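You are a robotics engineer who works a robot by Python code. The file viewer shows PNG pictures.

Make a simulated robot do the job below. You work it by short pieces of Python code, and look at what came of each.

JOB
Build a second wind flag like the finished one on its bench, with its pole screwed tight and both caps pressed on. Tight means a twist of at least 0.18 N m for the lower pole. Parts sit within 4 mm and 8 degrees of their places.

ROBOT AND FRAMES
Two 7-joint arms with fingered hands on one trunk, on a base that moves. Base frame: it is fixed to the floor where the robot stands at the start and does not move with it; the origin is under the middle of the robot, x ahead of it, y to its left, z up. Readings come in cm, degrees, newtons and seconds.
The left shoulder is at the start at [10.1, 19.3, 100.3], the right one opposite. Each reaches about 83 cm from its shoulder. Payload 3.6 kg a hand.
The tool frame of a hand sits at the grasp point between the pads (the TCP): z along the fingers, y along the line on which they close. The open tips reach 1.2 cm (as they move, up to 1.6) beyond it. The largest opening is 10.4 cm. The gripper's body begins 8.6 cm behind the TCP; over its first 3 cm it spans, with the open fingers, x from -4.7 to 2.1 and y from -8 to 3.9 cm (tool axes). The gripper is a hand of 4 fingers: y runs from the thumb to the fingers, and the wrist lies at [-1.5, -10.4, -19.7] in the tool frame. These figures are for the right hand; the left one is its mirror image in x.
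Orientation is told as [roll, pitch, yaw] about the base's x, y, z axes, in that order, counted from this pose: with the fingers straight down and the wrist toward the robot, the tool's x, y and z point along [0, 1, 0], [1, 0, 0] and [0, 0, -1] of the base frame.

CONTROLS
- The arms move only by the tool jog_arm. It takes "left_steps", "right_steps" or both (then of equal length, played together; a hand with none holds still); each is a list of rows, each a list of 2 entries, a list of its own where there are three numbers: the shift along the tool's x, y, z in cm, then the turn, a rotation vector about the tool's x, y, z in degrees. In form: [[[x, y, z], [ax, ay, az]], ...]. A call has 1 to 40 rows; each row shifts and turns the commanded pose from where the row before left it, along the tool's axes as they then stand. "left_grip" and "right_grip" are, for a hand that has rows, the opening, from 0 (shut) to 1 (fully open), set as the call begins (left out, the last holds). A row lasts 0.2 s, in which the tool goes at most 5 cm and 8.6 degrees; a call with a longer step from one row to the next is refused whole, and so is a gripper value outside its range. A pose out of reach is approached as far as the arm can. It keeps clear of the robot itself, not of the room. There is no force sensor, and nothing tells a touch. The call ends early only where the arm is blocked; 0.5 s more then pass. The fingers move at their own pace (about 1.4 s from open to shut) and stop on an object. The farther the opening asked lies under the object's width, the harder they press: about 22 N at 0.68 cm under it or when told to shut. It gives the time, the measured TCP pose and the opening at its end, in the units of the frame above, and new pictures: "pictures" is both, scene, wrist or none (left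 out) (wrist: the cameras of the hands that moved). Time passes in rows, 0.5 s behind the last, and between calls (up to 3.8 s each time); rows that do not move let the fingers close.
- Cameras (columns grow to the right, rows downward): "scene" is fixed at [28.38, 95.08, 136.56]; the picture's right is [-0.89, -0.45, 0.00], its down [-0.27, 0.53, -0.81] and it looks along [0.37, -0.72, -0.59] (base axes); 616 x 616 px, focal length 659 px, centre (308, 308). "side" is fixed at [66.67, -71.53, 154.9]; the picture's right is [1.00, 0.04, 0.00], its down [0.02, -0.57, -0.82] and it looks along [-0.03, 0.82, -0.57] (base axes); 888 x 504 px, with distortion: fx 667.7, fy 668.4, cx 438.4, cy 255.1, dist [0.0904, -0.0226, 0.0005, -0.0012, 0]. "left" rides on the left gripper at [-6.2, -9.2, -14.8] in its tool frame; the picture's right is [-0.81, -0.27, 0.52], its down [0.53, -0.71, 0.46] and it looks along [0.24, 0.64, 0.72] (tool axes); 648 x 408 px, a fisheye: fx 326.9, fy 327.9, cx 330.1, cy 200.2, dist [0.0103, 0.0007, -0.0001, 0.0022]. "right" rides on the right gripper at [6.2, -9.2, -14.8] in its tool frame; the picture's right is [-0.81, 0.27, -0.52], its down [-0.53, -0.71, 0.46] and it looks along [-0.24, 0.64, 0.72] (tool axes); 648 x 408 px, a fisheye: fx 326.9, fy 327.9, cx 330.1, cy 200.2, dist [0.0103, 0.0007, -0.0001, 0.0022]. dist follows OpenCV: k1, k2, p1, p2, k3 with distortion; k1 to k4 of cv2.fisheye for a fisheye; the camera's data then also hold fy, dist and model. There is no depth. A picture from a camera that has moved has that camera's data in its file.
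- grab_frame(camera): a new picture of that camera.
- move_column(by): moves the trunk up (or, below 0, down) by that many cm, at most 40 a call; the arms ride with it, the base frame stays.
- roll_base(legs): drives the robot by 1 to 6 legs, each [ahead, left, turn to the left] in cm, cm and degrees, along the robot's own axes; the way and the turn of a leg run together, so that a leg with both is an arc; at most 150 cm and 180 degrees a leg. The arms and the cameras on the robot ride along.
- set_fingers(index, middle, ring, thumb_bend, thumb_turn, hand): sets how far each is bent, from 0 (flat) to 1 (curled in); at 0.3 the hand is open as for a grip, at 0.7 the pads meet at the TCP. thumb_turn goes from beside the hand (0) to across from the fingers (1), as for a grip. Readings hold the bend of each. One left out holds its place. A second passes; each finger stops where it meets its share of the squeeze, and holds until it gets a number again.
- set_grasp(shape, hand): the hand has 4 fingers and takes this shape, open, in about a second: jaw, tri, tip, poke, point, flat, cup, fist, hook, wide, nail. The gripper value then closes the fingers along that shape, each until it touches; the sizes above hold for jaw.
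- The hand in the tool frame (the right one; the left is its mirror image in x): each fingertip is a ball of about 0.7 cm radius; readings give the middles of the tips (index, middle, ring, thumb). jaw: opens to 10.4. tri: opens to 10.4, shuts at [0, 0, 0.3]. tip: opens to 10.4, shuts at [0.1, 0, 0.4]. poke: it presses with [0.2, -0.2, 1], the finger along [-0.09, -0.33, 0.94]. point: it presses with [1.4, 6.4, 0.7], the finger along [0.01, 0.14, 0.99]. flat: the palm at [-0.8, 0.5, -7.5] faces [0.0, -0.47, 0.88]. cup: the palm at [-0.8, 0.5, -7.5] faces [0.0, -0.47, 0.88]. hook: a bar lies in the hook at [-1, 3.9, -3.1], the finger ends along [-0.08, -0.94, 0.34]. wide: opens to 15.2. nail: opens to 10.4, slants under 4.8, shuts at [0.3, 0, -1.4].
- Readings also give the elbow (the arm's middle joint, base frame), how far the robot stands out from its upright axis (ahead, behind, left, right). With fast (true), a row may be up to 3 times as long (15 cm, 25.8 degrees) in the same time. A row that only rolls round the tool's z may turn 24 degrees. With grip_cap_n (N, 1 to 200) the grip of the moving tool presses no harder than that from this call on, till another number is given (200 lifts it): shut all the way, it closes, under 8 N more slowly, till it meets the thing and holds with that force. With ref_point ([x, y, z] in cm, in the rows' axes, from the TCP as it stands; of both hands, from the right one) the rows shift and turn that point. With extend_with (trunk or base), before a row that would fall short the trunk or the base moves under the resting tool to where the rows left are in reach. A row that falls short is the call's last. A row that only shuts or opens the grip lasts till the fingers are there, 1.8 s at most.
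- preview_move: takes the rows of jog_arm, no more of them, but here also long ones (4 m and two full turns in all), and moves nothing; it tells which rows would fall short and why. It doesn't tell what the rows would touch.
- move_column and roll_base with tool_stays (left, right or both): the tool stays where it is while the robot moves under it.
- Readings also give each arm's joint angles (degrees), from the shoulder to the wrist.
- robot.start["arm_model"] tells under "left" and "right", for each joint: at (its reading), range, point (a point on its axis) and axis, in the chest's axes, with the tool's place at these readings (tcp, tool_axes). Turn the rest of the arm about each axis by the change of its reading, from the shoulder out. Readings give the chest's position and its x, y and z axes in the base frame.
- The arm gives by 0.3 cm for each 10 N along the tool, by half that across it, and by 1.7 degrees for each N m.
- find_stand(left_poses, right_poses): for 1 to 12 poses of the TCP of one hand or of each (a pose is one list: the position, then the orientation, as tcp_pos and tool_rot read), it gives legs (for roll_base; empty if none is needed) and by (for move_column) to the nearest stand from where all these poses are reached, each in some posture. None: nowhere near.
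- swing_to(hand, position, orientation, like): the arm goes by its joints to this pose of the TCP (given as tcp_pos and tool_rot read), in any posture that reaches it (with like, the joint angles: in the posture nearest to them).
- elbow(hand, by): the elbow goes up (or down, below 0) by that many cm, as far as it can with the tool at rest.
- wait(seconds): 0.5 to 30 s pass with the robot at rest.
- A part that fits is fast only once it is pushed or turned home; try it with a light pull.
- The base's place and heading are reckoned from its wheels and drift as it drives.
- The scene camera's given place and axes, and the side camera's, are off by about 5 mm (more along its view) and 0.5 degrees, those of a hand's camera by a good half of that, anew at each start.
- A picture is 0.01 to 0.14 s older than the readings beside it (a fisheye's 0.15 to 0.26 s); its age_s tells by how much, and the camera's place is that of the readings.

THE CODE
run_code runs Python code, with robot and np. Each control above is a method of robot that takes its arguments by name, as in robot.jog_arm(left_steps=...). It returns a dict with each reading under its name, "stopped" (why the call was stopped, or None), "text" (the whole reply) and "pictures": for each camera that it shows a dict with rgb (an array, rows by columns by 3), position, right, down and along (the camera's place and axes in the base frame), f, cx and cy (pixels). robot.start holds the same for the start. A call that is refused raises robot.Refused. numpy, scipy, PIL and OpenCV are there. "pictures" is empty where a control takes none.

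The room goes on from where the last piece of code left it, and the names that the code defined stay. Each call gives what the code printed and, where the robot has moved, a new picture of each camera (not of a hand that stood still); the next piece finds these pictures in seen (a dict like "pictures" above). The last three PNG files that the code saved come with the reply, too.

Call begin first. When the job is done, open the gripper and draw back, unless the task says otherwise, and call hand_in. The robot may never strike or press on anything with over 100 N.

Request:
begin()

```text
The code runs in /workdir/runs/start0.
clock: 0.0
left_tcp_pos: [36.63, 45.26, 106.76]
left_tool_rot: [0.1, 0.0, -0.1]
left_gripper_width: 10.39
left_shape: jaw
left_bend: [0.3, 0.3, 0.3, 0.3, 0.97]
left_fingertips: [[-0.61, 5.82, 0.18], [1.05, 5.94, 0.39], [2.84, 6.04, -0.07], [0.0, -6.02, 0.18]]
left_joint angles: [10.6, 88.4, 85.7, 105.0, 95.2, -110.8, 14.4]
left_elbow: [11.06, 50.41, 102.02]
right_tcp_pos: [41.82, 4.3, 106.66]
right_tool_rot: [0.0, 0.0, 0.0]
right_gripper_width: 10.37
right_shape: jaw
right_bend: [0.3, 0.3, 0.3, 0.3, 0.97]
right_fingertips: [[0.65, 5.73, 0.28], [-1.15, 5.88, 0.46], [-2.8, 5.89, 0.0], [-0.03, -5.99, 0.18]]
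right_joint angles: [161.7, 15.2, -71.6, 107.3, -87.6, 107.7, -87.9]
right_elbow: [35.14, -24.59, 118.28]
trunk travel left (down, up): [-23.0, 30.6]
robot x, y, heading: [0.04, 0.04, -0.3]
stands out: [49.4, 29.4, 57.2, 30.8]
chest position: [8.44, -0.05, 101.4]
chest axes: [[0.7902, 0.0, -0.6128], [0.0, 1.0, 0.0], [0.6128, 0.0, 0.7902]]
at 0 s; pictures: scene, right, left, side
```

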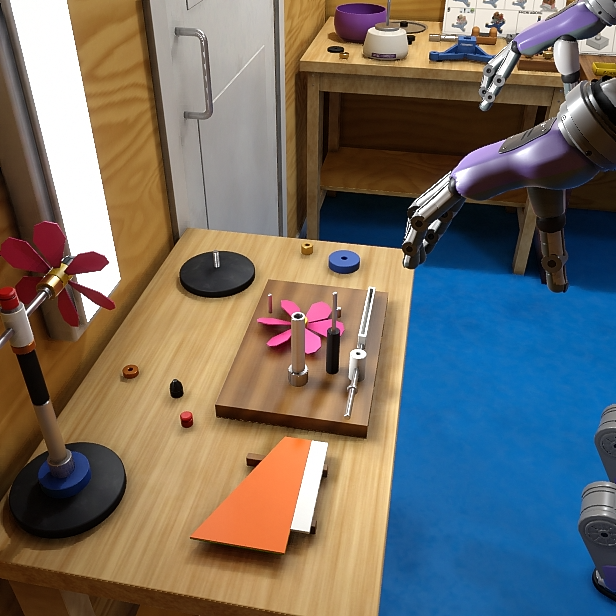

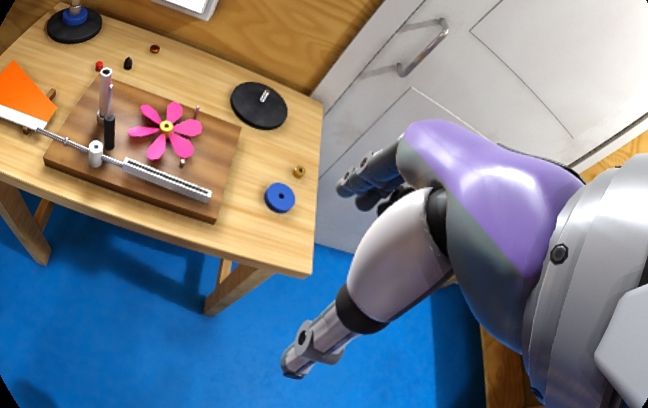

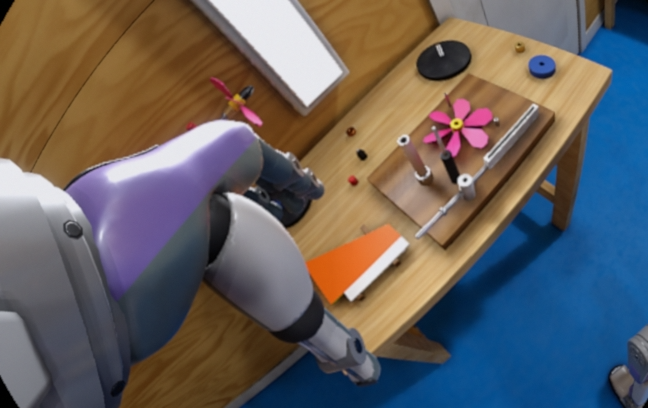

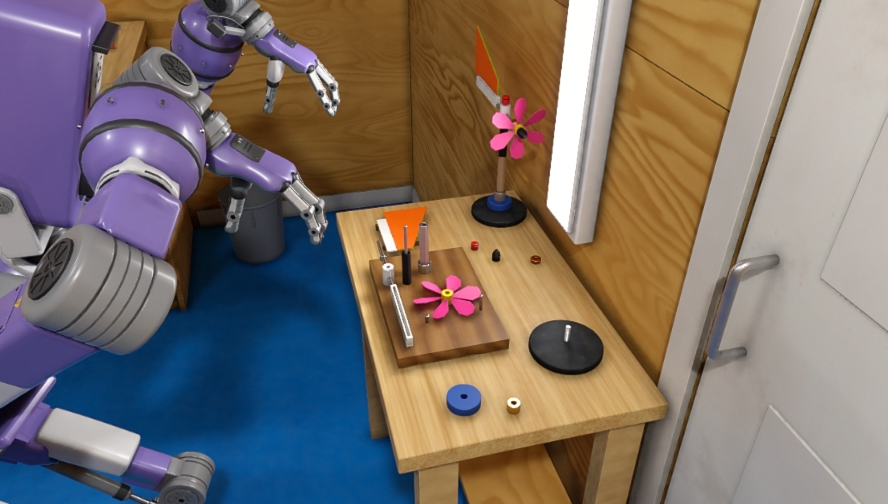

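```python
import numpy as np, cv2, pickle
from PIL import Image
S=robot.start
print(S.keys())
for k,v in S['pictures'].items():
    print(k,{a:(b if a!='rgb' else b.shape) for a,b in v.items()})
print(S['arm_model'])
def crop(p,x0,y0,x1,y1,s,name):
    im=Image.fromarray(p['rgb'] if isinstance(p,dict) else p).crop((x0,y0,x1,y1))
    im=im.resize((int((x1-x0)*s),int((y1-y0)*s)),Image.BICUBIC); im.save(name); return im
P=S['pictures']
crop(P['scene'],0,200,420,600,2.6,'a.png')
crop(P['side'],340,10,680,440,2.6,'b.png')
crop(P['right'],0,0,330,280,3.5,'c.png')
```

```text
dict_keys(['stopped', 'text', 'clock', 'left_tcp_pos', 'left_tool_rot', 'left_gripper_width', 'left_shape', 'left_bend', 'left_fingertips', 'left_joint angles', 'left_elbow', 'right_tcp_pos', 'right_tool_rot', 'right_gripper_width', 'right_shape', 'right_bend', 'right_fingertips', 'right_joint angles', 'right_elbow', 'trunk travel left (down, up)', 'robot x, y, heading', 'stands out', 'chest position', 'chest axes', 'pictures', 'arm_model'])
scene {'position': array([ 28.38,  95.08, 136.56]), 'right': array([-0.8908, -0.4544,  0.    ]), 'down': array([-0.2682,  0.5258, -0.8072]), 'along': array([ 0.3668, -0.719 , -0.5903]), 'f': 659.2, 'cx': 308.0, 'cy': 308.0, 'age_s': 0.048, 'rgb': (616, 616, 3)}
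right {'position': array([ 32.59,  10.51, 121.64]), 'right': array([ 0.2743, -0.8106,  0.5174]), 'down': array([-0.7127, -0.5326, -0.4566]), 'along': array([ 0.6456, -0.2435, -0.7238]), 'f': 326.9, 'cx': 330.1, 'cy': 200.2, 'fy': 327.9, 'dist': array([ 0.0103,  0.0007, -0.0001,  0.0022]), 'model': 'fisheye', 'age_s': 0.209, 'rgb': (408, 648, 3)}
left {'position': array([ 27.23,  38.92, 121.58]), 'right': array([-0.276 , -0.8106, -0.5165]), 'down': array([-0.7133,  0.5329, -0.4552]), 'along': array([ 0.6444,  0.2428, -0.7252]), 'f': 326.9, 'cx': 330.1, 'cy': 200.2, 'fy': 327.9, 'dist': array([ 0.0103,  0.0007, -0.0001,  0.0022]), 'model': 'fisheye', 'age_s': 0.221, 'rgb': (408, 648, 3)}
side {'position': array([ 66.67, -71.53, 154.9 ]), 'right': array([0.9993, 0.0367, 0.    ]), 'down': array([ 0.0208, -0.5659, -0.8242]), 'along': array([-0.0303,  0.8236, -0.5663]), 'f': 667.7, 'cx': 438.4, 'cy': 255.1, 'fy': 668.4, 'dist': array([ 0.0904, -0.0226,  0.0005, -0.0012,  0.    ]), 'model': 'radial', 'age_s': 0.05, 'rgb': (504, 888, 3)}
{'left': {'at': [10.55, 88.4, 85.67, 105.04, 95.15, -110.82, 14.35], 'range': [[-66.0, 170.0], [-23.0, 147.0], [-147.0, 147.0], [2.0, 144.0], [-164.0, 164.0], [-115.0, 115.0], [-172.0, 172.0]], 'point': [[2.0, 12.46, 0.0], [2.0, 19.26, 0.0], [2.05, 28.62, -0.26], [1.84, 50.53, 2.04], [0.8, 51.22, 11.62], [-1.27, 46.67, 30.56], [4.03, 46.67, 29.12]], 'axis': [[0.0, -1.0, 0.0], [0.9831, 0.0, 0.1832], [-0.0051, -0.9996, 0.0275], [0.9941, -0.0021, 0.1084], [0.1059, 0.2324, -0.9668], [-0.0662, -0.9685, -0.2401], [-0.965, 0.001, 0.2621]], 'slides': [False, False, False, False, False, False, False], 'tcp': [19.07, 45.15, 21.37], 'tool_axes': [[0.0012, 1.0, 0.0009], [0.7901, -0.0015, 0.6129], [0.6129, -0.0001, -0.7901]]}, 'right': {'at': [161.68, 15.16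, -71.58, 107.33, -87.62, 107.67, -87.91], 'range': [[-66.0, 170.0], [-23.0, 147.0], [-147.0, 147.0], [2.0, 144.0], [-164.0, 164.0], [-115.0, 115.0], [-172.0, 172.0]], 'point': [[2.0, -12.46, 0.0], [2.0, -19.26, 0.0], [4.84, -21.71, 8.58], [10.82, -24.75, 29.56], [8.69, -15.91, 32.84], [2.77, 2.74, 33.75], [8.08, 2.74, 32.31]], 'axis': [[0.0, -1.0, 0.0], [0.9493, 0.0, -0.3144], [0.3034, -0.2615, 0.9163], [-0.9267, -0.3049, 0.2198], [-0.3022, 0.9521, 0.0466], [-0.2618, -0.0359, -0.9645], [0.9651, 0.0003, -0.262]], 'slides': [False, False, False, False, False, False, False], 'tcp': [23.11, 4.25, 24.57], 'tool_axes': [[-0.0001, 1.0, 0.0007], [0.79, -0.0003, 0.6131], [0.6131, 0.0007, -0.79]]}}
at 0 s; pictures: a.png, b.png, c.png
```

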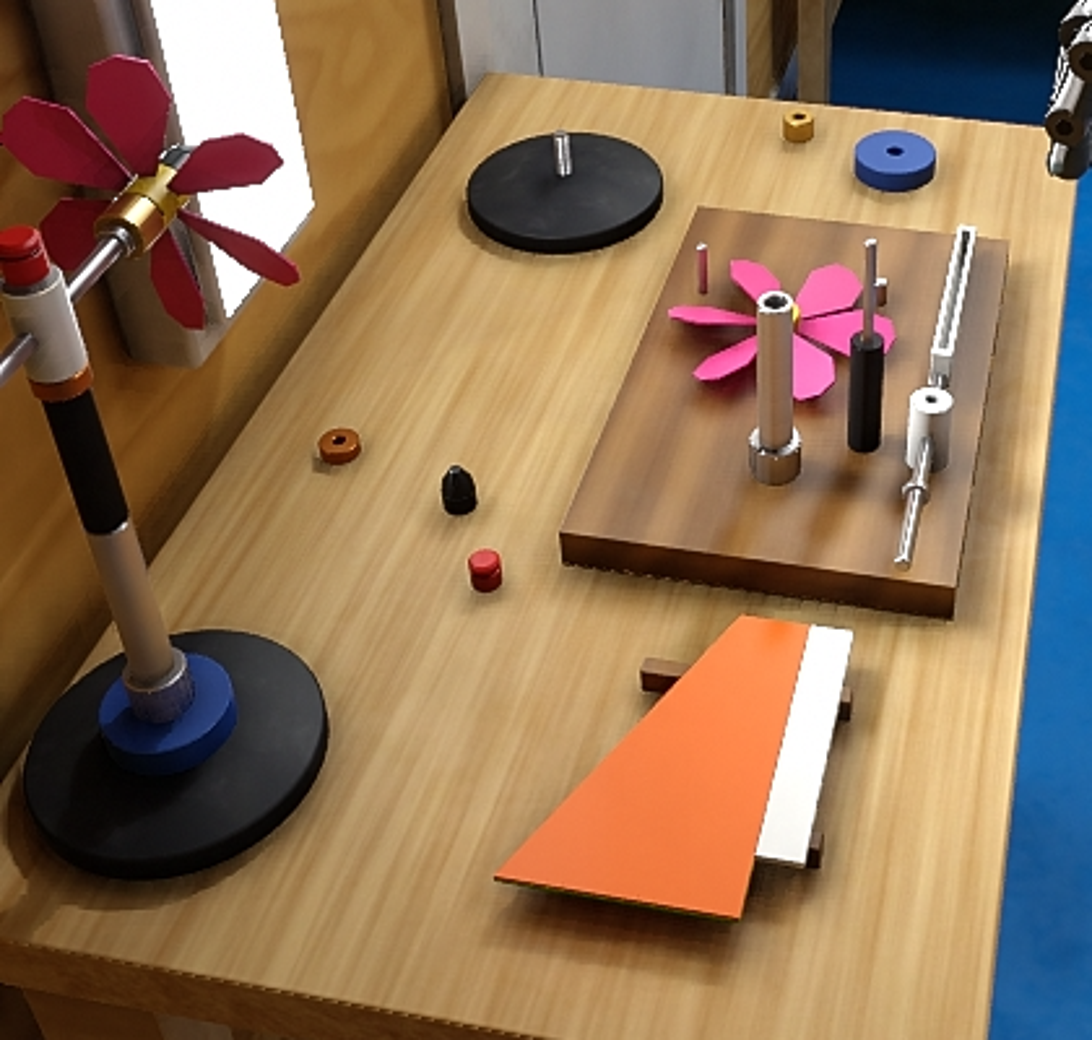

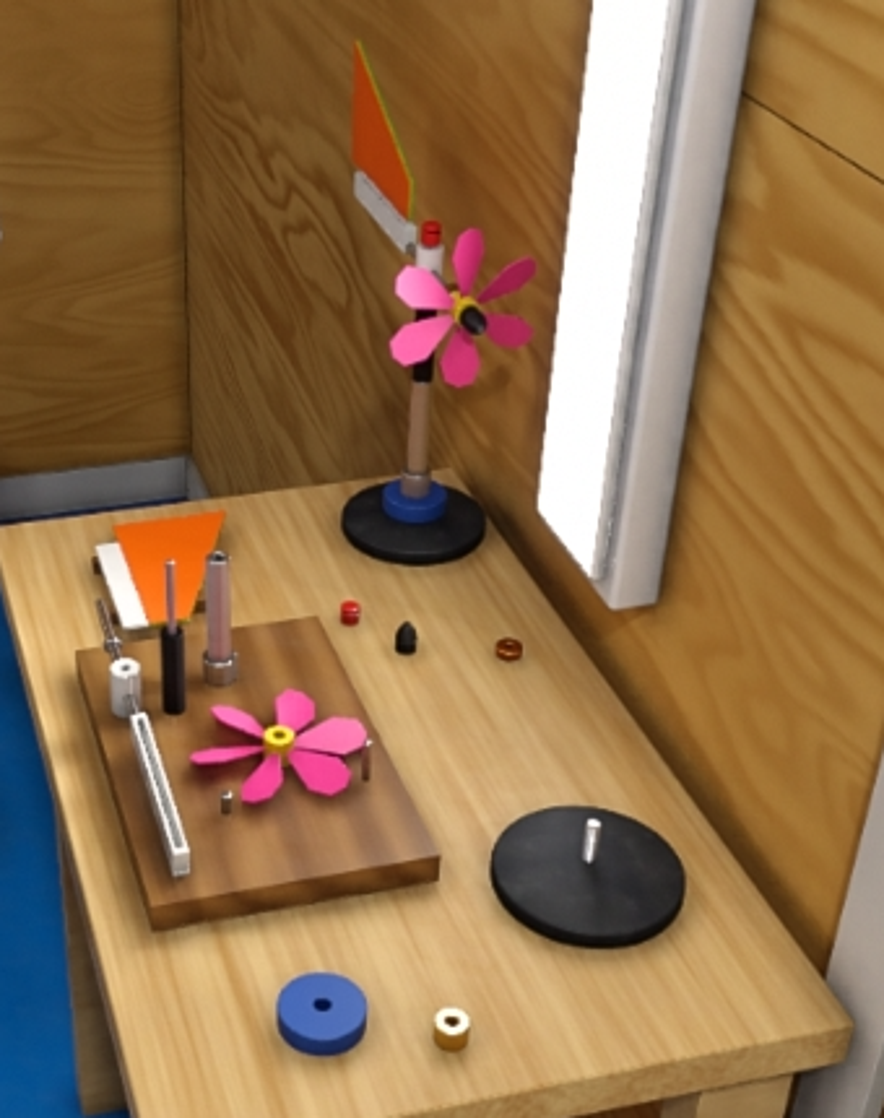

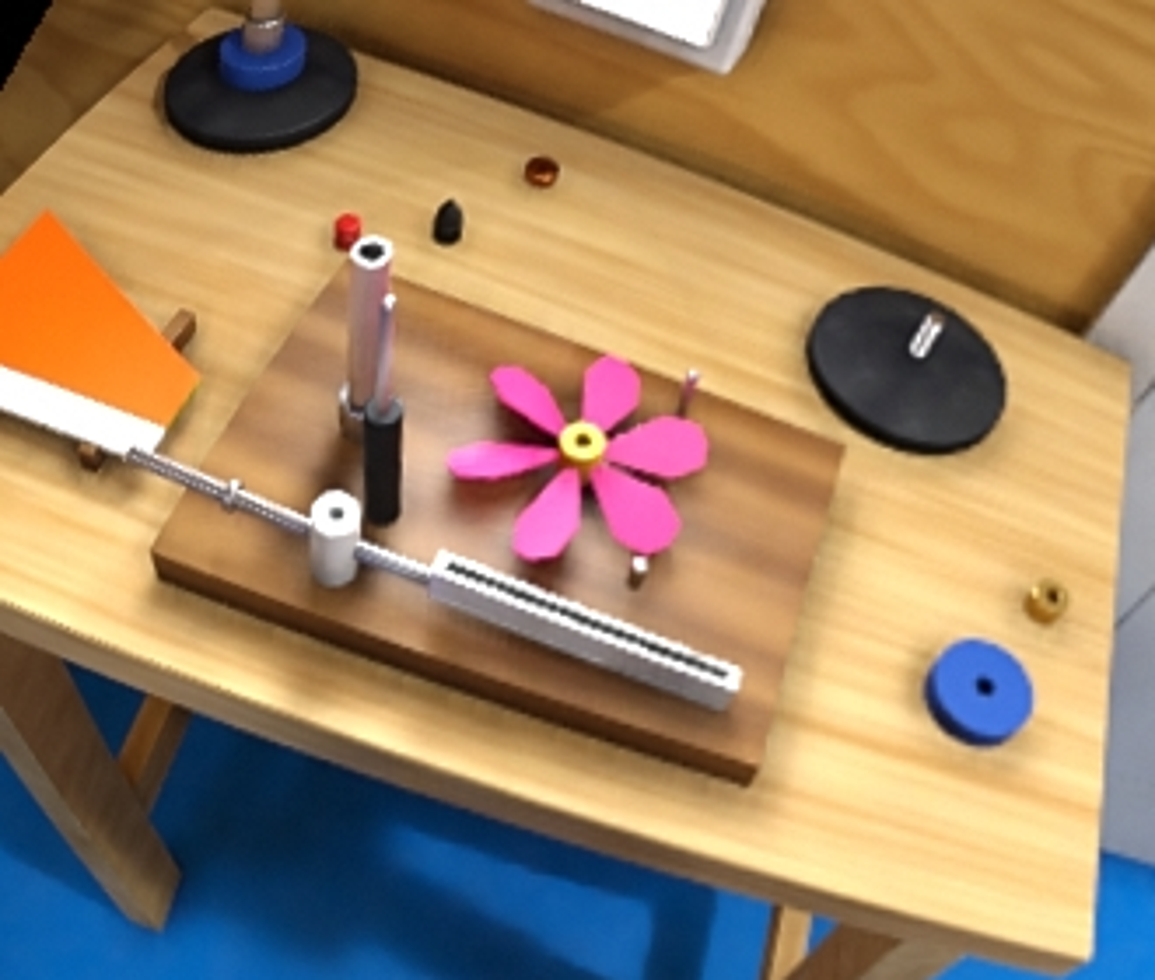

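```python
import time
from scipy.spatial.transform import Rotation as Rot
from scipy.optimize import least_squares
def camR(p): return np.array([p['right'],p['down'],p['along']],float)  # rows
def ray(p,u,v):
    fx=p['f']; fy=p.get('fy',fx)
    K=np.array([[fx,0,p['cx']],[0,fy,p['cy']],[0,0,1.]])
    pt=np.array([[[u,v]]],float)
    m=p.get('model')
    if m=='fisheye': q=cv2.fisheye.undistortPoints(pt,K,np.array(p['dist'],float))[0,0]
    elif m=='radial': q=cv2.undistortPoints(pt,K,np.array(p['dist'],float))[0,0]
    else: q=np.array([(u-p['cx'])/fx,(v-p['cy'])/fy])
    d=np.array([q[0],q[1],1.])@camR(p)
    return np.array(p['position'],float),d/np.linalg.norm(d)
def proj(p,X):
    X=np.atleast_2d(np.array(X,float))
    c=(X-np.array(p['position']))@camR(p).T
    fx=p['f']; fy=p.get('fy',fx); m=p.get('model')
    if m=='fisheye':
        r=np.hypot(c[:,0],c[:,1]); th=np.arctan2(r,c[:,2]); k=p['dist']
        td=th*(1+k[0]*th**2+k[1]*th**4+k[2]*th**6+k[3]*th**8)
        s=td/np.maximum(r,1e-9); x=c[:,0]*s; y=c[:,1]*s
    else:
        x=c[:,0]/c[:,2]; y=c[:,1]/c[:,2]
        if m=='radial':
            k1,k2,p1,p2,k3=p['dist']; r2=x*x+y*y; f=1+k1*r2+k2*r2**2+k3*r2**3
            x,y=x*f+2*p1*x*y+p2*(r2+2*x*x), y*f+p1*(r2+2*y*y)+2*p2*x*y
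    o=np.stack([x*fx+p['cx'],y*fy+p['cy']],1)
    return o if len(o)>1 else o[0]
def tri(obs,verbose=False):
    A=np.zeros((3,3)); b=np.zeros(3)
    for p,u,v in obs:
        o,d=ray(p,u,v); M=np.eye(3)-np.outer(d,d); A+=M; b+=M@o
    X=np.linalg.solve(A,b)
    res=[np.round(proj(p,X)-[u,v],1).tolist() for p,u,v in obs]
    if verbose: print(np.round(X,2),res)
    return X
def onz(p,u,v,z):
    o,d=ray(p,u,v); return o+d*(z-o[2])/d[2]
np.set_printoptions(precision=2,suppress=True,linewidth=150)
def sc(x,y): return (P['scene'],x/2.6-.5+0,y/2.6-.5+200)
def sd(x,y): return (P['side'],x/2.6-.5+340,y/2.6-.5+10)
def rt(x,y): return (P['right'],x/3.5-.5,y/3.5-.5)
for n,o in dict(
 stud=[sc(561,134),sd(593,823),rt(935,317)],
 blue=[sc(895,151),sd(322,1004),rt(985,686)],
 brass=[sc(799,118),sd(452,1021),rt(1052,596)],
 poletop=[sc(776,301),sd(218,557),rt(372,251)],
 uptop=[sc(871,242),sd(171,562),rt(390,299)],
 hub=[sc(932,400),sd(126,667),rt(337,513)],
 washer=[sc(340,439),sd(510,645),rt(542,167)],
 nose=[sc(456,467),sd(407,624),rt(451,202)],
 red=[sc(485,557),sd(350,606),rt(347,221)],
 prop=[sd(279,735),rt(583,440)],
 pin1=[sc(702,246),sd(369,742),rt(693,374)],
 pin2=[sc(881,281),sd(227,795),rt(640,563)],
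 redref=[sc(17,237),sd(431,227)],
 tabcorner=[sc(487,73),sd(851,1022),rt(1131,366)],
 boardc=[sc(698,208),sd(438,856),rt(845,447)],
 boardc2=[sc(1009,241),sd(150,908),rt(755,765)],
 boardc3=[sc(561,533),sd(319,617)],
 boardc4=[sc(955,586),sd(77,651),rt(153,548)],
 vane1=[sc(495,877),sd(225,512),rt(48,209)],
 vane2=[sc(741,917),sd(115,525)],
 ).items():
    print(n,end=' '); tri(o,True)
```

```text
stud [85.61 17.56 79.24] [[-1.2, -1.7], [-0.5, 0.7], [-1.0, 0.7]]
blue [67.86  4.16 75.56] [[-0.8, -1.7], [-0.1, 0.8], [-1.6, 0.6]]
brass [75.73  3.15 75.5 ] [[-1.0, -1.7], [-0.5, 0.8], [-1.3, 0.7]]
poletop [59.79 36.79 87.42] [[-1.9, -2.5], [-0.1, 0.9], [-2.1, 1.2]]
uptop [56.71 32.81 89.42] [[-2.2, -2.7], [-0.1, 0.8], [-2.5, 1.8]]
hub [53.16 32.43 80.41] [[-1.7, -2.1], [-0.0, 1.0], [-2.1, 0.9]]
washer [82.7  44.14 75.09] [[-1.5, -1.7], [-0.4, 0.7], [-0.8, 0.5]]
nose [74.45 44.51 76.76] [[-1.3, -1.7], [-0.0, 0.3], [-1.1, 0.9]]
red [69.94 48.46 75.82] [[-1.4, -1.6], [-0.0, 0.2], [-1.0, 1.0]]
prop [64.63 26.85 78.97] [[0.1, -0.1], [-0.0, 0.2]]
pin1 [70.89 25.04 79.74] [[-1.5, -1.8], [-0.5, 0.7], [-1.2, 0.8]]
pin2 [61.17 21.14 77.9 ] [[-1.3, -1.7], [-0.1, 0.6], [-1.6, 1.1]]
redref [ 75.6   63.53 102.43] [[-1.9, -1.3], [-0.7, 0.7]]
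tabcorner [100.43   5.63  73.96] [[-0.3, -1.3], [-0.2, 1.0], [-0.9, -0.0]]
boardc [75.65 17.19 76.31] [[-0.6, -1.7], [0.2, 0.6], [-1.5, 0.7]]
boardc2 [56.7  11.69 76.2 ] [[-0.8, -1.1], [0.4, 0.2], [-1.2, 1.3]]
boardc3 [67.17 45.89 76.29] [[-1.7, -0.7], [-1.0, 0.5]]
boardc4 [48.39 40.21 76.37] [[-1.9, -1.8], [0.2, 0.6], [-1.8, 1.2]]
vane1 [58.91 63.21 75.87] [[-1.8, -2.2], [0.3, 0.3], [-1.5, 1.1]]
vane2 [49.   60.48 75.94] [[-2.1, -0.6], [-1.0, 0.3]]
at 0 s; pictures: none, as the robot has not moved
```

```python
a=np.radians(16.3); U=np.array([np.cos(a),np.sin(a),0]); V=np.array([-np.sin(a),np.cos(a),0]); Z=np.array([0,0,1.])
def uv(X): return np.array([X@U,X@V,X[2]])
for n,(c,u,v) in dict(fr=('side',398,461),fl=('side',336,212),br=('side',667,403),bl=('side',514,190),sfl=('scene',381,614),sfr=('scene',417,250)).items():
    X=onz(P[c],u,v,74); print(n,X,uv(X))
tri([(P['side'],186,480),(P['scene'],612,425)],True)
tri([(P['side'],186,480),(P['scene'],604,510)],True)
print(onz(P['scene'],595,580,0),onz(P['scene'],595,580,10))
crop(P['scene'],460,360,616,616,4,'a.png')
crop(P['side'],0,300,480,504,2.4,'b.png')
crop(P['left'],150,40,648,408,2.4,'c.png')
```

```text
fr [58.38 -7.37 74.  ] [ 53.97 -23.46  74.  ]
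fl [37.6  63.13 74.  ] [53.81 50.04 74.  ]
br [100.5    5.72  74.  ] [ 98.06 -22.72  74.  ]
bl [80.09 75.37 74.  ] [98.03 49.87 74.  ]
sfl [37.69 61.03 74.  ] [53.31 48.   74.  ]
sfr [57.67 -6.17 74.  ] [ 53.62 -22.1   74.  ]
[19.01  2.81 55.15] [[-5.0, -0.3], [-5.3, 0.1]]
[15.23 10.89 44.22] [[2.4, 0.1], [2.8, 0.1]]
[ 8.9  -8.43  0.  ] [10.33 -0.85 10.  ]
at 0 s; pictures: a.png, b.png, c.png
```

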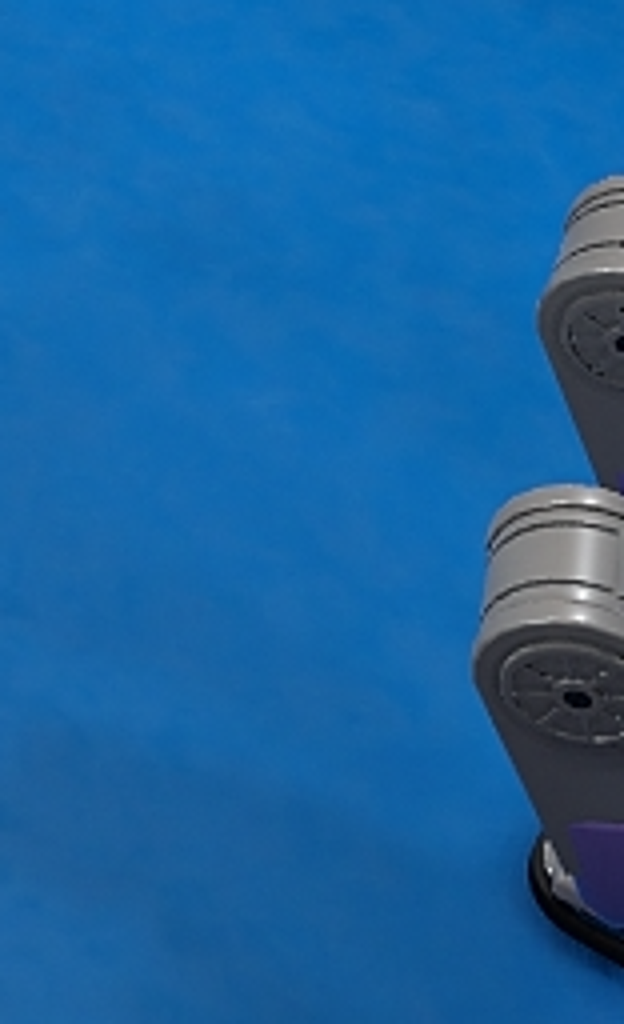

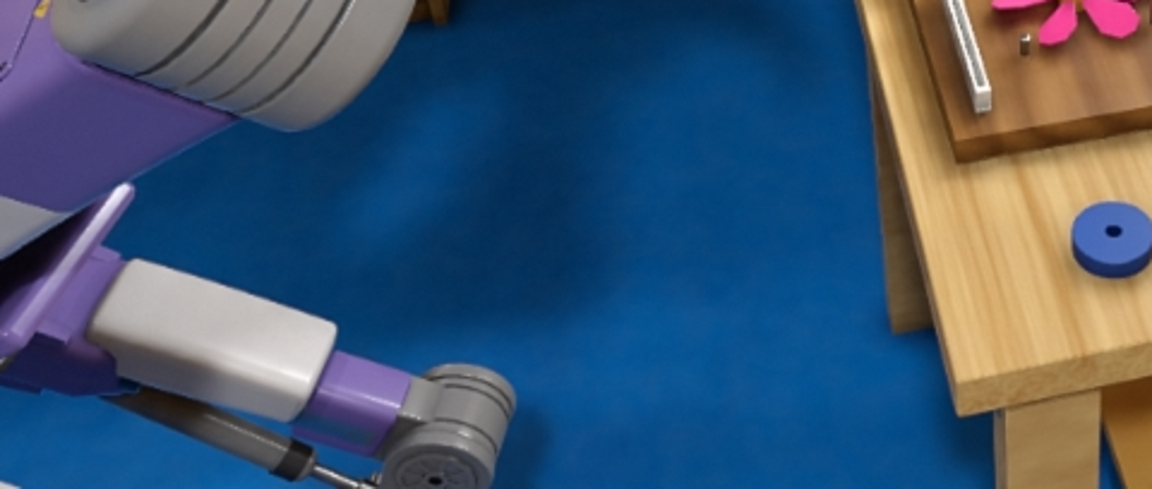

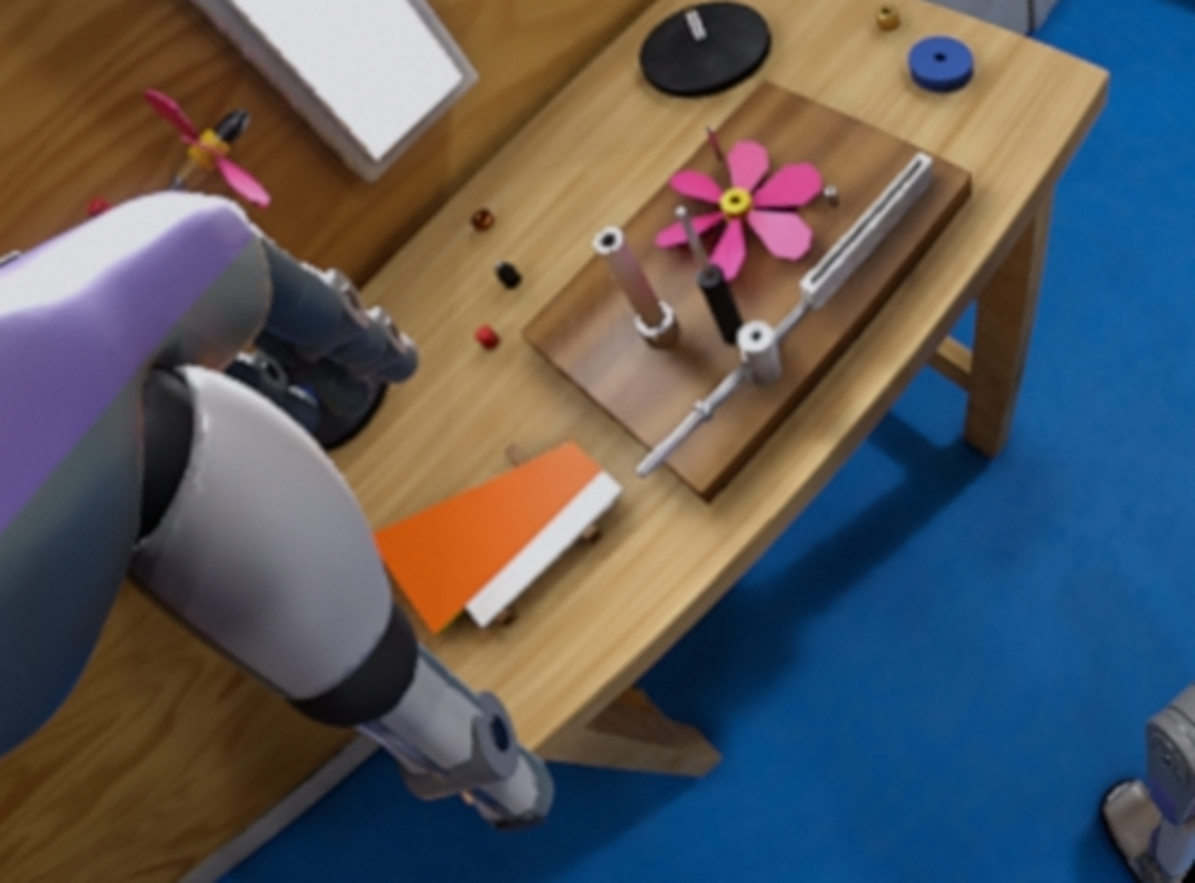

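```python
for n,o in dict(w1=[sd(612,609),sc(135,360)],w2=[sd(657,603),sc(195,367)],w3=[sd(592,577),sc(228,316)],w4=[sd(539,511),sc(314,205)]).items():
    X=tri(o,True); print(n,uv(X))
r=robot.move_column(by=10); print(r['text'])
r=robot.roll_base(legs=[[0,0,16.6],[22,5,0]]); print(r['text'])
```

```text
[91.97 47.04 78.03] [[4.9, -4.0], [8.2, 5.2]]
w1 [101.48  19.34  78.03]
[92.99 45.01 77.79] [[-6.2, 4.8], [-9.5, -6.2]]
w2 [101.88  17.1   77.79]
[88.54 44.5  81.5 ] [[-0.7, 0.5], [-1.1, -0.6]]
w3 [97.47 17.86 81.5 ]
[83.41 42.01 88.73] [[-1.2, 1.0], [-1.9, -1.2]]
w4 [91.85 16.91 88.73]
clock: 1.8
left_tcp_pos: [36.66, 45.09, 116.58]
left_tool_rot: [0.0, 0.2, -0.1]
left_gripper_width: 10.39
left_shape: jaw
left_bend: [0.3, 0.3, 0.3, 0.3, 0.97]
left_fingertips: [[-0.61, 5.82, 0.18], [1.05, 5.94, 0.39], [2.84, 6.04, -0.07], [0.0, -6.02, 0.18]]
left_joint angles: [33.7, 91.1, 54.1, 102.2, 95.0, -107.7, 13.7]
left_elbow: [9.89, 50.35, 112.87]
right_tcp_pos: [41.9, 4.24, 116.6]
right_tool_rot: [0.2, -0.3, 0.0]
right_gripper_width: 10.37
right_shape: jaw
right_bend: [0.3, 0.3, 0.3, 0.3, 0.97]
right_fingertips: [[0.65, 5.73, 0.28], [-1.15, 5.88, 0.46], [-2.8, 5.89, 0.0], [-0.03, -5.99, 0.18]]
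right_joint angles: [151.4, 13.6, -67.3, 104.4, -93.3, 111.9, -91.4]
right_elbow: [34.61, -24.19, 126.0]
trunk travel left (down, up): [-33.0, 20.6]
robot x, y, heading: [0.04, 0.04, -0.3]
stands out: [49.4, 27.8, 57.1, 30.1]
chest position: [6.5, 0.03, 110.86]
chest axes: [[0.8413, -0.0001, -0.5406], [0.0, 1.0, -0.0001], [0.5406, 0.0, 0.8413]]
clock: 4.8
left_tcp_pos: [41.8, 64.66, 116.7]
left_tool_rot: [0.0, 0.2, 16.4]
left_gripper_width: 10.39
left_shape: jaw
left_bend: [0.3, 0.3, 0.3, 0.3, 0.97]
left_fingertips: [[-0.61, 5.82, 0.18], [1.05, 5.94, 0.39], [2.84, 6.04, -0.07], [0.0, -6.02, 0.18]]
left_joint angles: [33.7, 91.1, 54.2, 102.3, 95.1, -107.7, 13.9]
left_elbow: [14.49, 62.15, 112.9]
right_tcp_pos: [58.38, 27.01, 116.77]
right_tool_rot: [0.1, 0.0, 16.5]
right_gripper_width: 10.35
right_shape: jaw
right_bend: [0.3, 0.3, 0.3, 0.3, 0.97]
right_fingertips: [[0.65, 5.73, 0.28], [-1.15, 5.88, 0.46], [-2.8, 5.89, 0.0], [-0.03, -5.99, 0.18]]
right_joint angles: [151.5, 13.5, -67.3, 104.0, -93.1, 112.0, -91.7]
right_elbow: [59.54, -2.08, 125.79]
trunk travel left (down, up): [-33.0, 20.6]
robot x, y, heading: [19.19, 10.73, 16.5]
stands out: [49.5, 27.8, 57.1, 30.1]
chest position: [25.75, 12.8, 110.95]
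chest axes: [[0.8066, 0.2387, -0.5408], [-0.2838, 0.9589, -0.0001], [0.5186, 0.1536, 0.8411]]
at 5 s; pictures: scene, right, left, side
```

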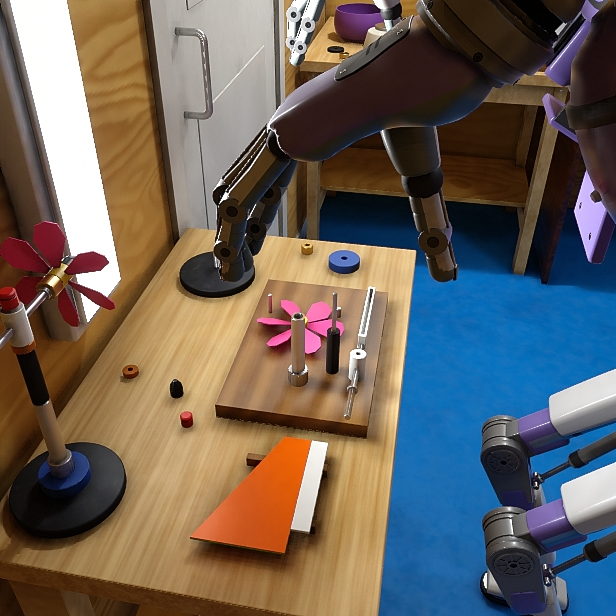

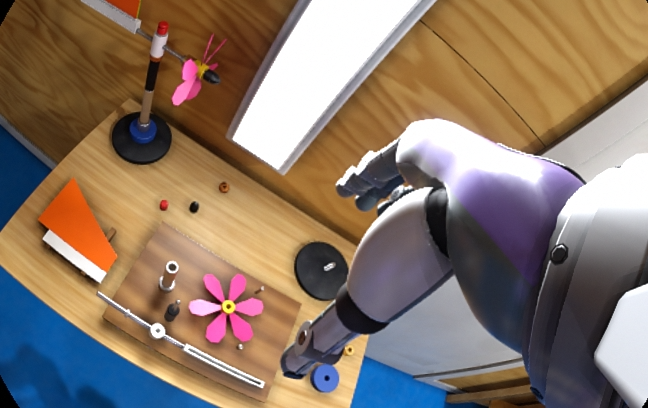

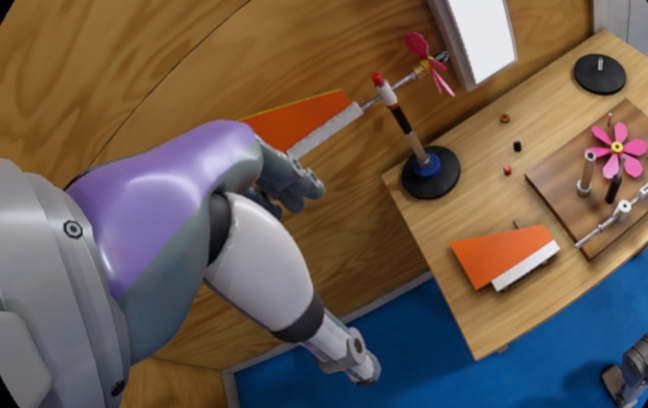

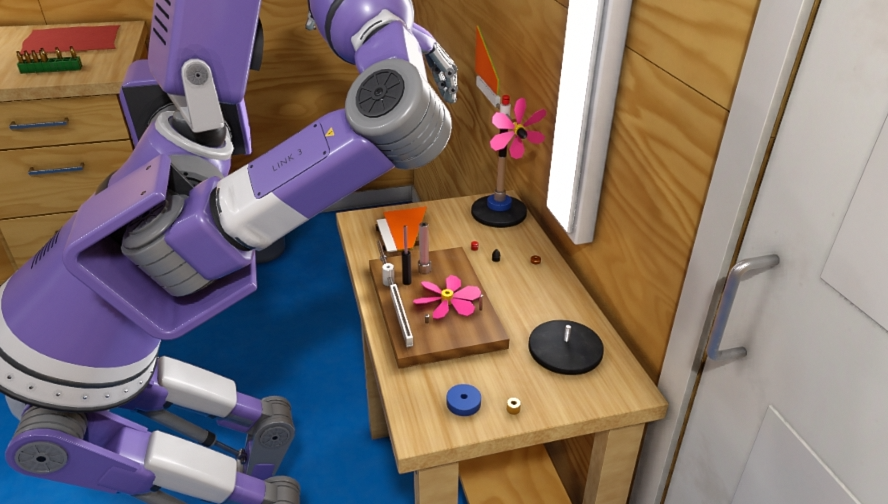

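```python
A_=np.radians(16.5); RT=Rot.from_euler('z',-A_).as_matrix()   # base -> table frame
R0=np.array([[0,1,0],[1,0,0],[0,0,-1.]]).T
def rpy2R(e): return Rot.from_euler('xyz',e,degrees=True).as_matrix()@R0
def R2rpy(R): return Rot.from_matrix(R@R0.T).as_euler('xyz',degrees=True)
def Rx(d): return Rot.from_euler('x',d,degrees=True).as_matrix()
def Ry(d): return Rot.from_euler('y',d,degrees=True).as_matrix()
def Rz(d): return Rot.from_euler('z',d,degrees=True).as_matrix()
last=dict(r)
def upd(r):
    for k,v in r.items():
        if k!='pictures': last[k]=v
    if r.get('stopped'): print('STOPPED:',r['stopped'])
    return r
def pose(h,r=None):
    r=r or last
    return RT@np.array(r[h+'_tcp_pos'],float), RT@rpy2R(r[h+'_tool_rot'])
def tcam(p):
    q=dict(p)
    for k in ('position','right','down','along'): q[k]=RT@np.array(p[k],float)
    return q
def st(h):
    p,R=pose(h); print(h,'p',p,'rpy',R2rpy(R),'w',last[h+'_gripper_width'],'q',np.array(last[h+'_joint angles']),'elb',RT@np.array(last[h+'_elbow']))
AM=S['arm_model']
def fk(h,q,r=None,full=False):
    r=r or last; m=AM[h]
    Rm=np.eye(3); t=np.zeros(3); pts=[]
    for i in range(7):
        ax=np.array(m['axis'][i]); ax=ax/np.linalg.norm(ax); pt=np.array(m['point'][i])
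        pts.append(Rm@pt+t)
        Ri=Rot.from_rotvec(ax*np.radians(q[i]-m['at'][i])).as_matrix()
        t=t+Rm@(pt-Ri@pt); Rm=Rm@Ri
    C=RT@np.array(r['chest axes']).T; c=RT@np.array(r['chest position'])
    p=C@(Rm@np.array(m['tcp'])+t)+c; R=C@Rm@np.array(m['tool_axes']).T
    if full: return p,R,np.array([C@x+c for x in pts])
    return p,R
def ik(h,p,R,q0,w=0.002):
    rg=np.array(AM[h]['range']); lo=rg[:,0]+3; hi=rg[:,1]-3
    q0=np.clip(np.array(q0,float),lo+.1,hi-.1); mid=(lo+hi)/2
    def f(q):
        pp,RR=fk(h,q); return np.r_[pp-p,Rot.from_matrix(RR@R.T).as_rotvec()*30,w*(q-q0),0.05*((q-mid)/(hi-mid))**4]
    s=least_squares(f,q0,bounds=(lo,hi)); return s.x,np.linalg.norm(s.fun[:6])
for h in ('left','right'):
    st(h); p,R=fk(h,last[h+'_joint angles']); print(p,R2rpy(R))
print('chest',RT@np.array(last['chest position']))
C={k:tcam(v) for k,v in seen.items()}
crop(C['right'],100,0,400,250,4,'a.png'); crop(C['left'],230,0,648,300,3,'b.png')
for n,o in dict(stud=[(C['scene'],215.3,251),(C['side'],567.6,326),(C['right'],334,265),(C['left'],601.5,57)],
   l1=[(C['right'],227,137),(C['scene'],120,280),(C['left'],472,92)],l2=[(C['right'],285,175),(C['side'],575,243),(C['left'],520,62)]).items():
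    print(n,end=' '); tri(o,True)
```

```text
left p [ 58.44  50.13 116.7 ] rpy [-0.   0.2 -0.1] w 10.39 q [  33.7   91.1   54.2  102.3   95.1 -107.7   13.9] elb [ 31.54  55.48 112.9 ]
[ 58.48  50.07 116.63] [-0.12  0.22 -0.09]
right p [ 63.65   9.32 116.77] rpy [0.1 0.  0. ] w 10.35 q [151.5  13.5 -67.3 104.  -93.1 112.  -91.7] elb [ 56.5  -18.9  125.79]
[ 63.62   9.19 116.75] [-0.02  0.01 -0.03]
chest [ 28.33   4.96 110.95]
stud [86.91 -7.69 79.27] [[0.0, -2.4], [-0.9, 1.5], [-0.5, -0.3], [-1.0, 0.4]]
l1 [88.67 23.68 91.5 ] [[-10.2, -4.0], [-4.4, 12.7], [10.4, -13.3]]
l2 [95.6  10.02 83.54] [[-1.9, 0.8], [-1.0, 1.7], [-1.2, -3.1]]
at 5 s; pictures: a.png, b.png
```

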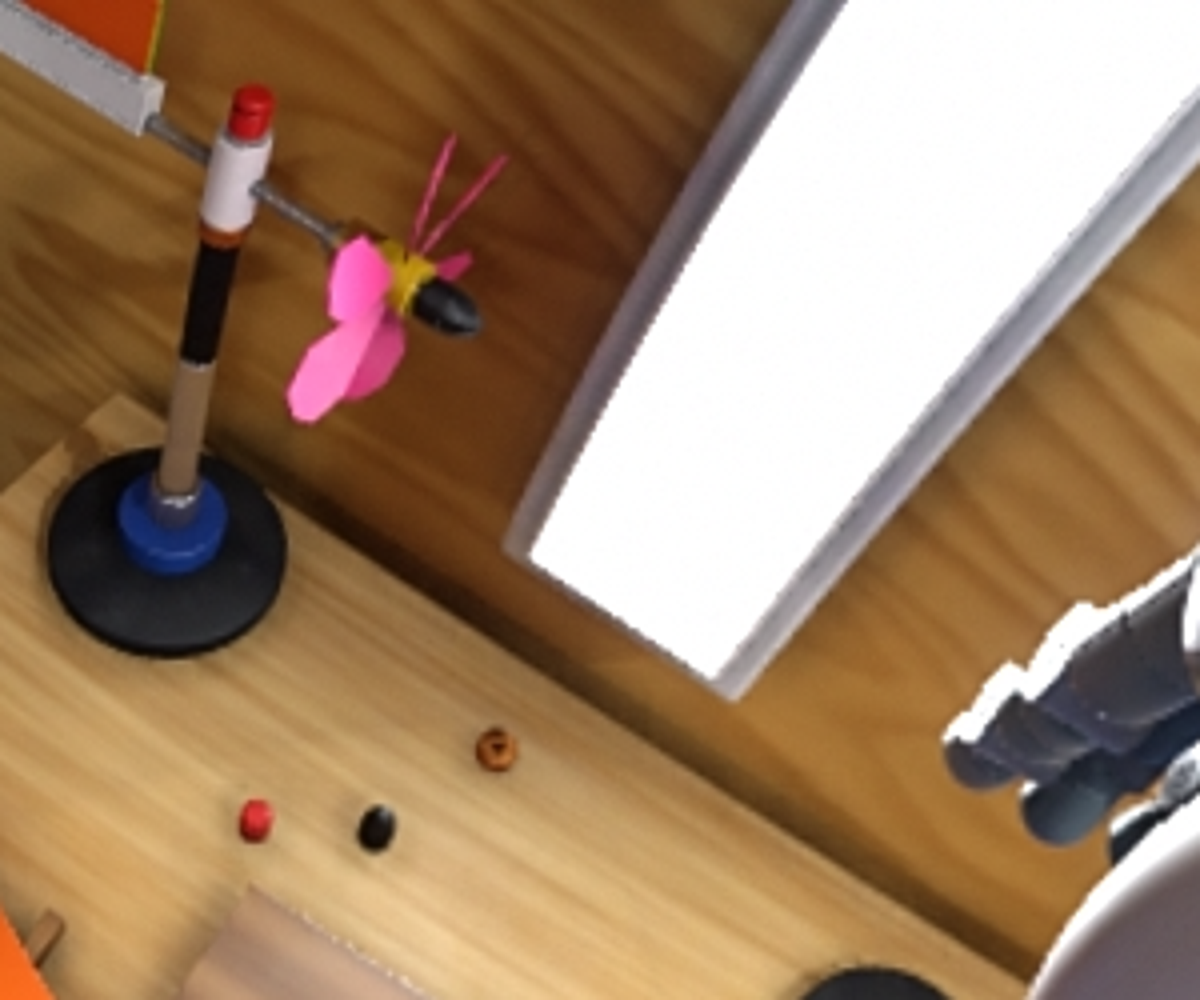

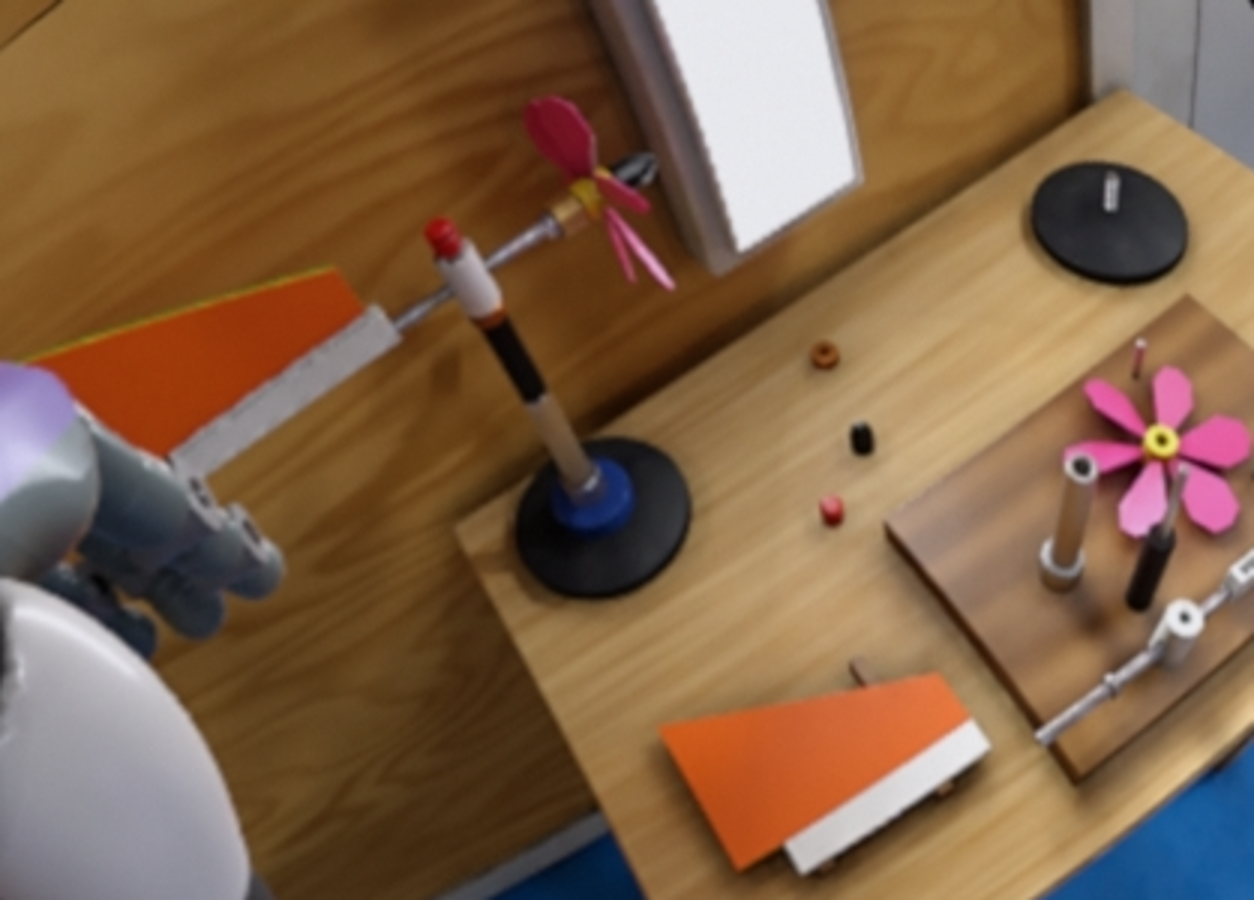

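```python
def T(roll=0,pitch=0,yaw=0): return rpy2R([roll,pitch,yaw])
def mkrows(p0,R0_,wps,v=3.0,w=7.0,n=None,ease=True):
    rows=[]; p,R=np.array(p0,float),R0_.copy()
    for (p1,R1) in wps:
        p1=np.array(p1,float); rv=Rot.from_matrix(R.T@R1).as_rotvec()
        k=n or max(1,int(np.ceil(max(np.linalg.norm(p1-p)/v,np.degrees(np.linalg.norm(rv))/w))))
        ws=np.ones(k)
        if ease and k>=2 and n is None: ws=np.r_[0.5,np.ones(k-1),0.5]
        s=np.cumsum(ws)/ws.sum(); pa,Ra=p.copy(),R.copy()
        for si in s:
            pn=pa+(p1-pa)*si; Rn=Ra@Rot.from_rotvec(rv*si).as_matrix()
            rows.append([(R.T@(pn-p)).tolist(),np.degrees(Rot.from_matrix(R.T@Rn).as_rotvec()).tolist()]); p,R=pn,Rn
    return rows
ZR=[[0,0,0],[0,0,0]]
def jog(h,rows,grip=None,cap=None,**kw):
    r=None
    for i in range(0,len(rows),40):
        a={h+'_steps':rows[i:i+40]}
        if grip is not None: a[h+'_grip']=float(grip)
        if cap is not None: a['grip_cap_n']=cap
        r=upd(robot.jog_arm(**a,**kw))
        if r['stopped']: break
    return r
def go(h,p=None,R=None,via=(),v=3.0,w=7.0,grip=None,cap=None,show=True):
    p0,Rr=pose(h); p=p0 if p is None else p; R=Rr if R is None else R
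    wps=[(a,R if b is None else b) for a,b in via]+[(p,R)]
    r=jog(h,mkrows(p0,Rr,wps,v,w),grip,cap)
    if show: st(h)
    return r
def rel(h,d=(0,0,0),dR=None,about=None,v=1.0,w=4.0,grip=None,cap=None,show=True,hold=0):
    p0,Rr=pose(h); dR=np.eye(3) if dR is None else dR
    c=p0 if about is None else np.array(about,float)
    p1=c+dR@(p0-c)+np.array(d,float)
    r=jog(h,mkrows(p0,Rr,[(p1,dR@Rr)],v,w)+[ZR]*hold,grip,cap)
    if show: st(h)
    return r
def prev(h,wps):
    p0,Rr=pose(h); r=robot.preview_move(**{h+'_steps':mkrows(p0,Rr,wps,n=1)}); print(r['text'][:700]); return r
def grab(c):
    r=robot.grab_frame(camera=c); return tcam(r['pictures'][c])
def swing(h,p,R,like=None):
    a=dict(hand=h,position=(RT.T@np.array(p,float)).tolist(),orientation=R2rpy(RT.T@R).tolist())
    if like is not None: a['like']=[float(x) for x in like]
    r=upd(robot.swing_to(**a)); st(h); return r
def show_ik(h,p,R,seeds=None):
    out=[]
    sg=1 if h=='left' else -1
    for q0 in seeds or [last[h+'_joint angles'],[40,30,0,70,0,0,0],[60,45,sg*30,70,sg*90,-sg*60,0],[60,45,-sg*30,70,-sg*90,sg*60,0]]:
        q,e=ik(h,np.array(p,float),R,q0); print(h,np.round(q),'err %.2f'%e,'elb',fk(h,q,full=True)[2][3])
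for p in ([87,-7.7,78],[87,-7.7,103],[66,-15,76],[67.7,18,86]):
    print(p); show_ik('right',p,T())
prev('right',[([70,-7,95],T())])
```

```text
[87, -7.7, 78]
right [ 112.   34.  -96.   84. -132.   57. -115.] err 0.00 elb [ 56.91 -29.39 104.39]
right [ 69.   2. -12.  84.   2. -83.  11.] err 0.00 elb [ 50.57 -14.73  86.23]
right [ 68.  -9.   1.  84.  -9. -82.  -0.] err 0.00 elb [49.99 -9.52 86.22]
right [ 73.  14. -27.  84.  14. -81.  25.] err 0.00 elb [ 51.68 -20.45  88.1 ]
[87, -7.7, 103]
right [ 133.   34.  -81.   84. -112.   81. -130.] err 0.00 elb [ 57.1  -29.19 114.99]
right [  99.    2.  -12.   84.    8. -112.   12.] err 0.00 elb [ 59.69 -14.8   99.87]
right [  99.    2.  -12.   84.    8. -112.   12.] err 0.01 elb [ 59.69 -14.77  99.86]
right [ 105.   17.  -33.   84.   32. -106.   30.] err 0.00 elb [ 59.6  -22.   103.05]
[66, -15, 76]
right [ 105.   66. -103.  133. -154.   67.  -95.] err 0.00 elb [ 44.38 -41.65 104.69]
right [ 32.  23.  -8. 133.  13. -92.  21.] err 0.00 elb [ 32.6  -26.27  81.03]
right [ 39.  44. -23. 133.  21. -85.  43.] err 0.00 elb [ 35.22 -35.24  87.16]
right [ 34.  31. -12. 133.  16. -89.  29.] err 0.00 elb [ 33.28 -29.71  82.78]
[67.7, 18, 86]
right [ 124.    1.  -98.  105. -127.   91.  -74.] err 0.00 elb [ 61.24 -11.85 110.02]
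right [  94.   -2.  -72.  105.   24. -112.   80.] err 0.01 elb [ 57.66 -10.63  95.6 ]
right [  62.  -20.  -47.  105.  -21. -112.   38.] err 0.47 elb [45.64 -1.65 85.85]
right [  94.   -2.  -72.  105.   24. -112.   80.] err 0.00 elb [ 57.66 -10.63  95.61]
every row is in reach
right fingertips at the last pose, as now bent (base frame): [[74.5, 15.2, 94.7], [75.0, 13.6, 94.6], [75.5, 12.0, 95.0], [63.4, 11.3, 94.8]]
at 5 s; pictures: scene, side
```

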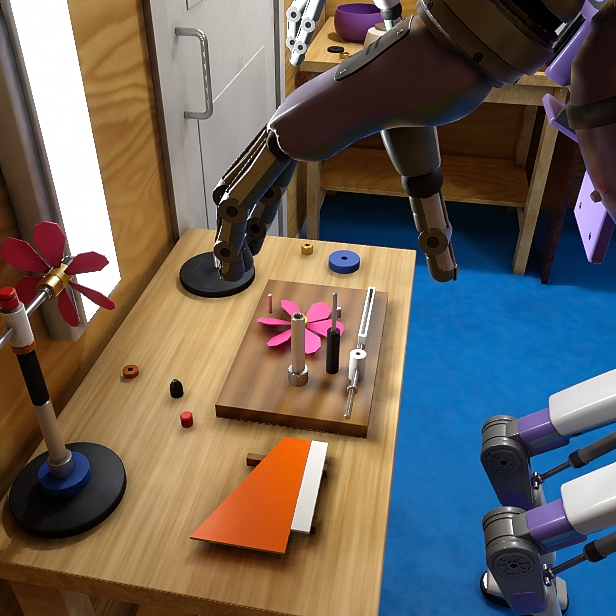

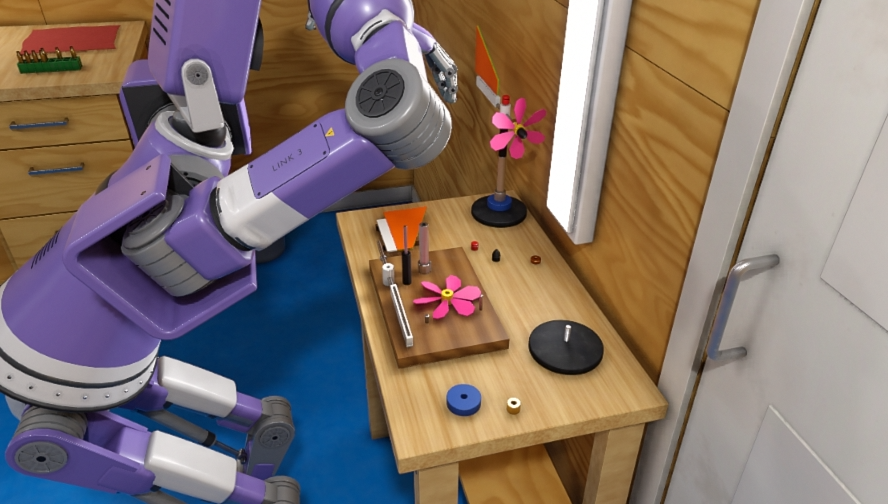

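```python
IM=[]
def snap(c,tag=''):
    p=grab(c); p['cam']=c; p['tag']=tag
    p['hands']={h:pose(h) for h in ('left','right')}
    IM.append(p); return len(IM)-1
def sheet(items,name,cols=2):
    ims=[i if isinstance(i,Image.Image) else Image.fromarray(i) for i in items]
    w=max(i.width for i in ims); h=max(i.height for i in ims); rws=(len(ims)+cols-1)//cols
    o=Image.new('RGB',(w*min(cols,len(ims)),h*rws))
    for k,i in enumerate(ims): o.paste(i,((k%cols)*w,(k//cols)*h))
    o.save(name)
go('right',[80,-16,86],T(),via=[([72,-10,105],None)]); i0=snap('right')
go('right',[72,-24,84],T(yaw=20)); i1=snap('right')
go('right',[64,-24,84],T(yaw=0)); i2=snap('right')
sheet([IM[i]['rgb'] for i in (i0,i1,i2)],'a.png')
```

```text
right p [ 79.82 -16.12  85.88] rpy [0.1 0.1 0. ] w 10.35 q [ 115.5   56.2  -88.8  108.6 -126.8   65.7 -119.7] elb [ 49.73 -38.64 107.32]
right p [ 72.02 -24.07  84.02] rpy [-0.2  0.1 19.9] w 10.35 q [ 111.8   79.2  -89.9  117.1 -112.2   47.2 -154.4] elb [ 38.43 -44.32 108.21]
right p [ 64.19 -24.07  83.99] rpy [ 0.1 -0.4  0. ] w 10.35 q [ 107.4   89.3  -89.3  138.3 -134.1   58.8 -118.1] elb [ 33.3  -45.51 108.87]
at 11 s; pictures: scene, right, side, a.png
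```

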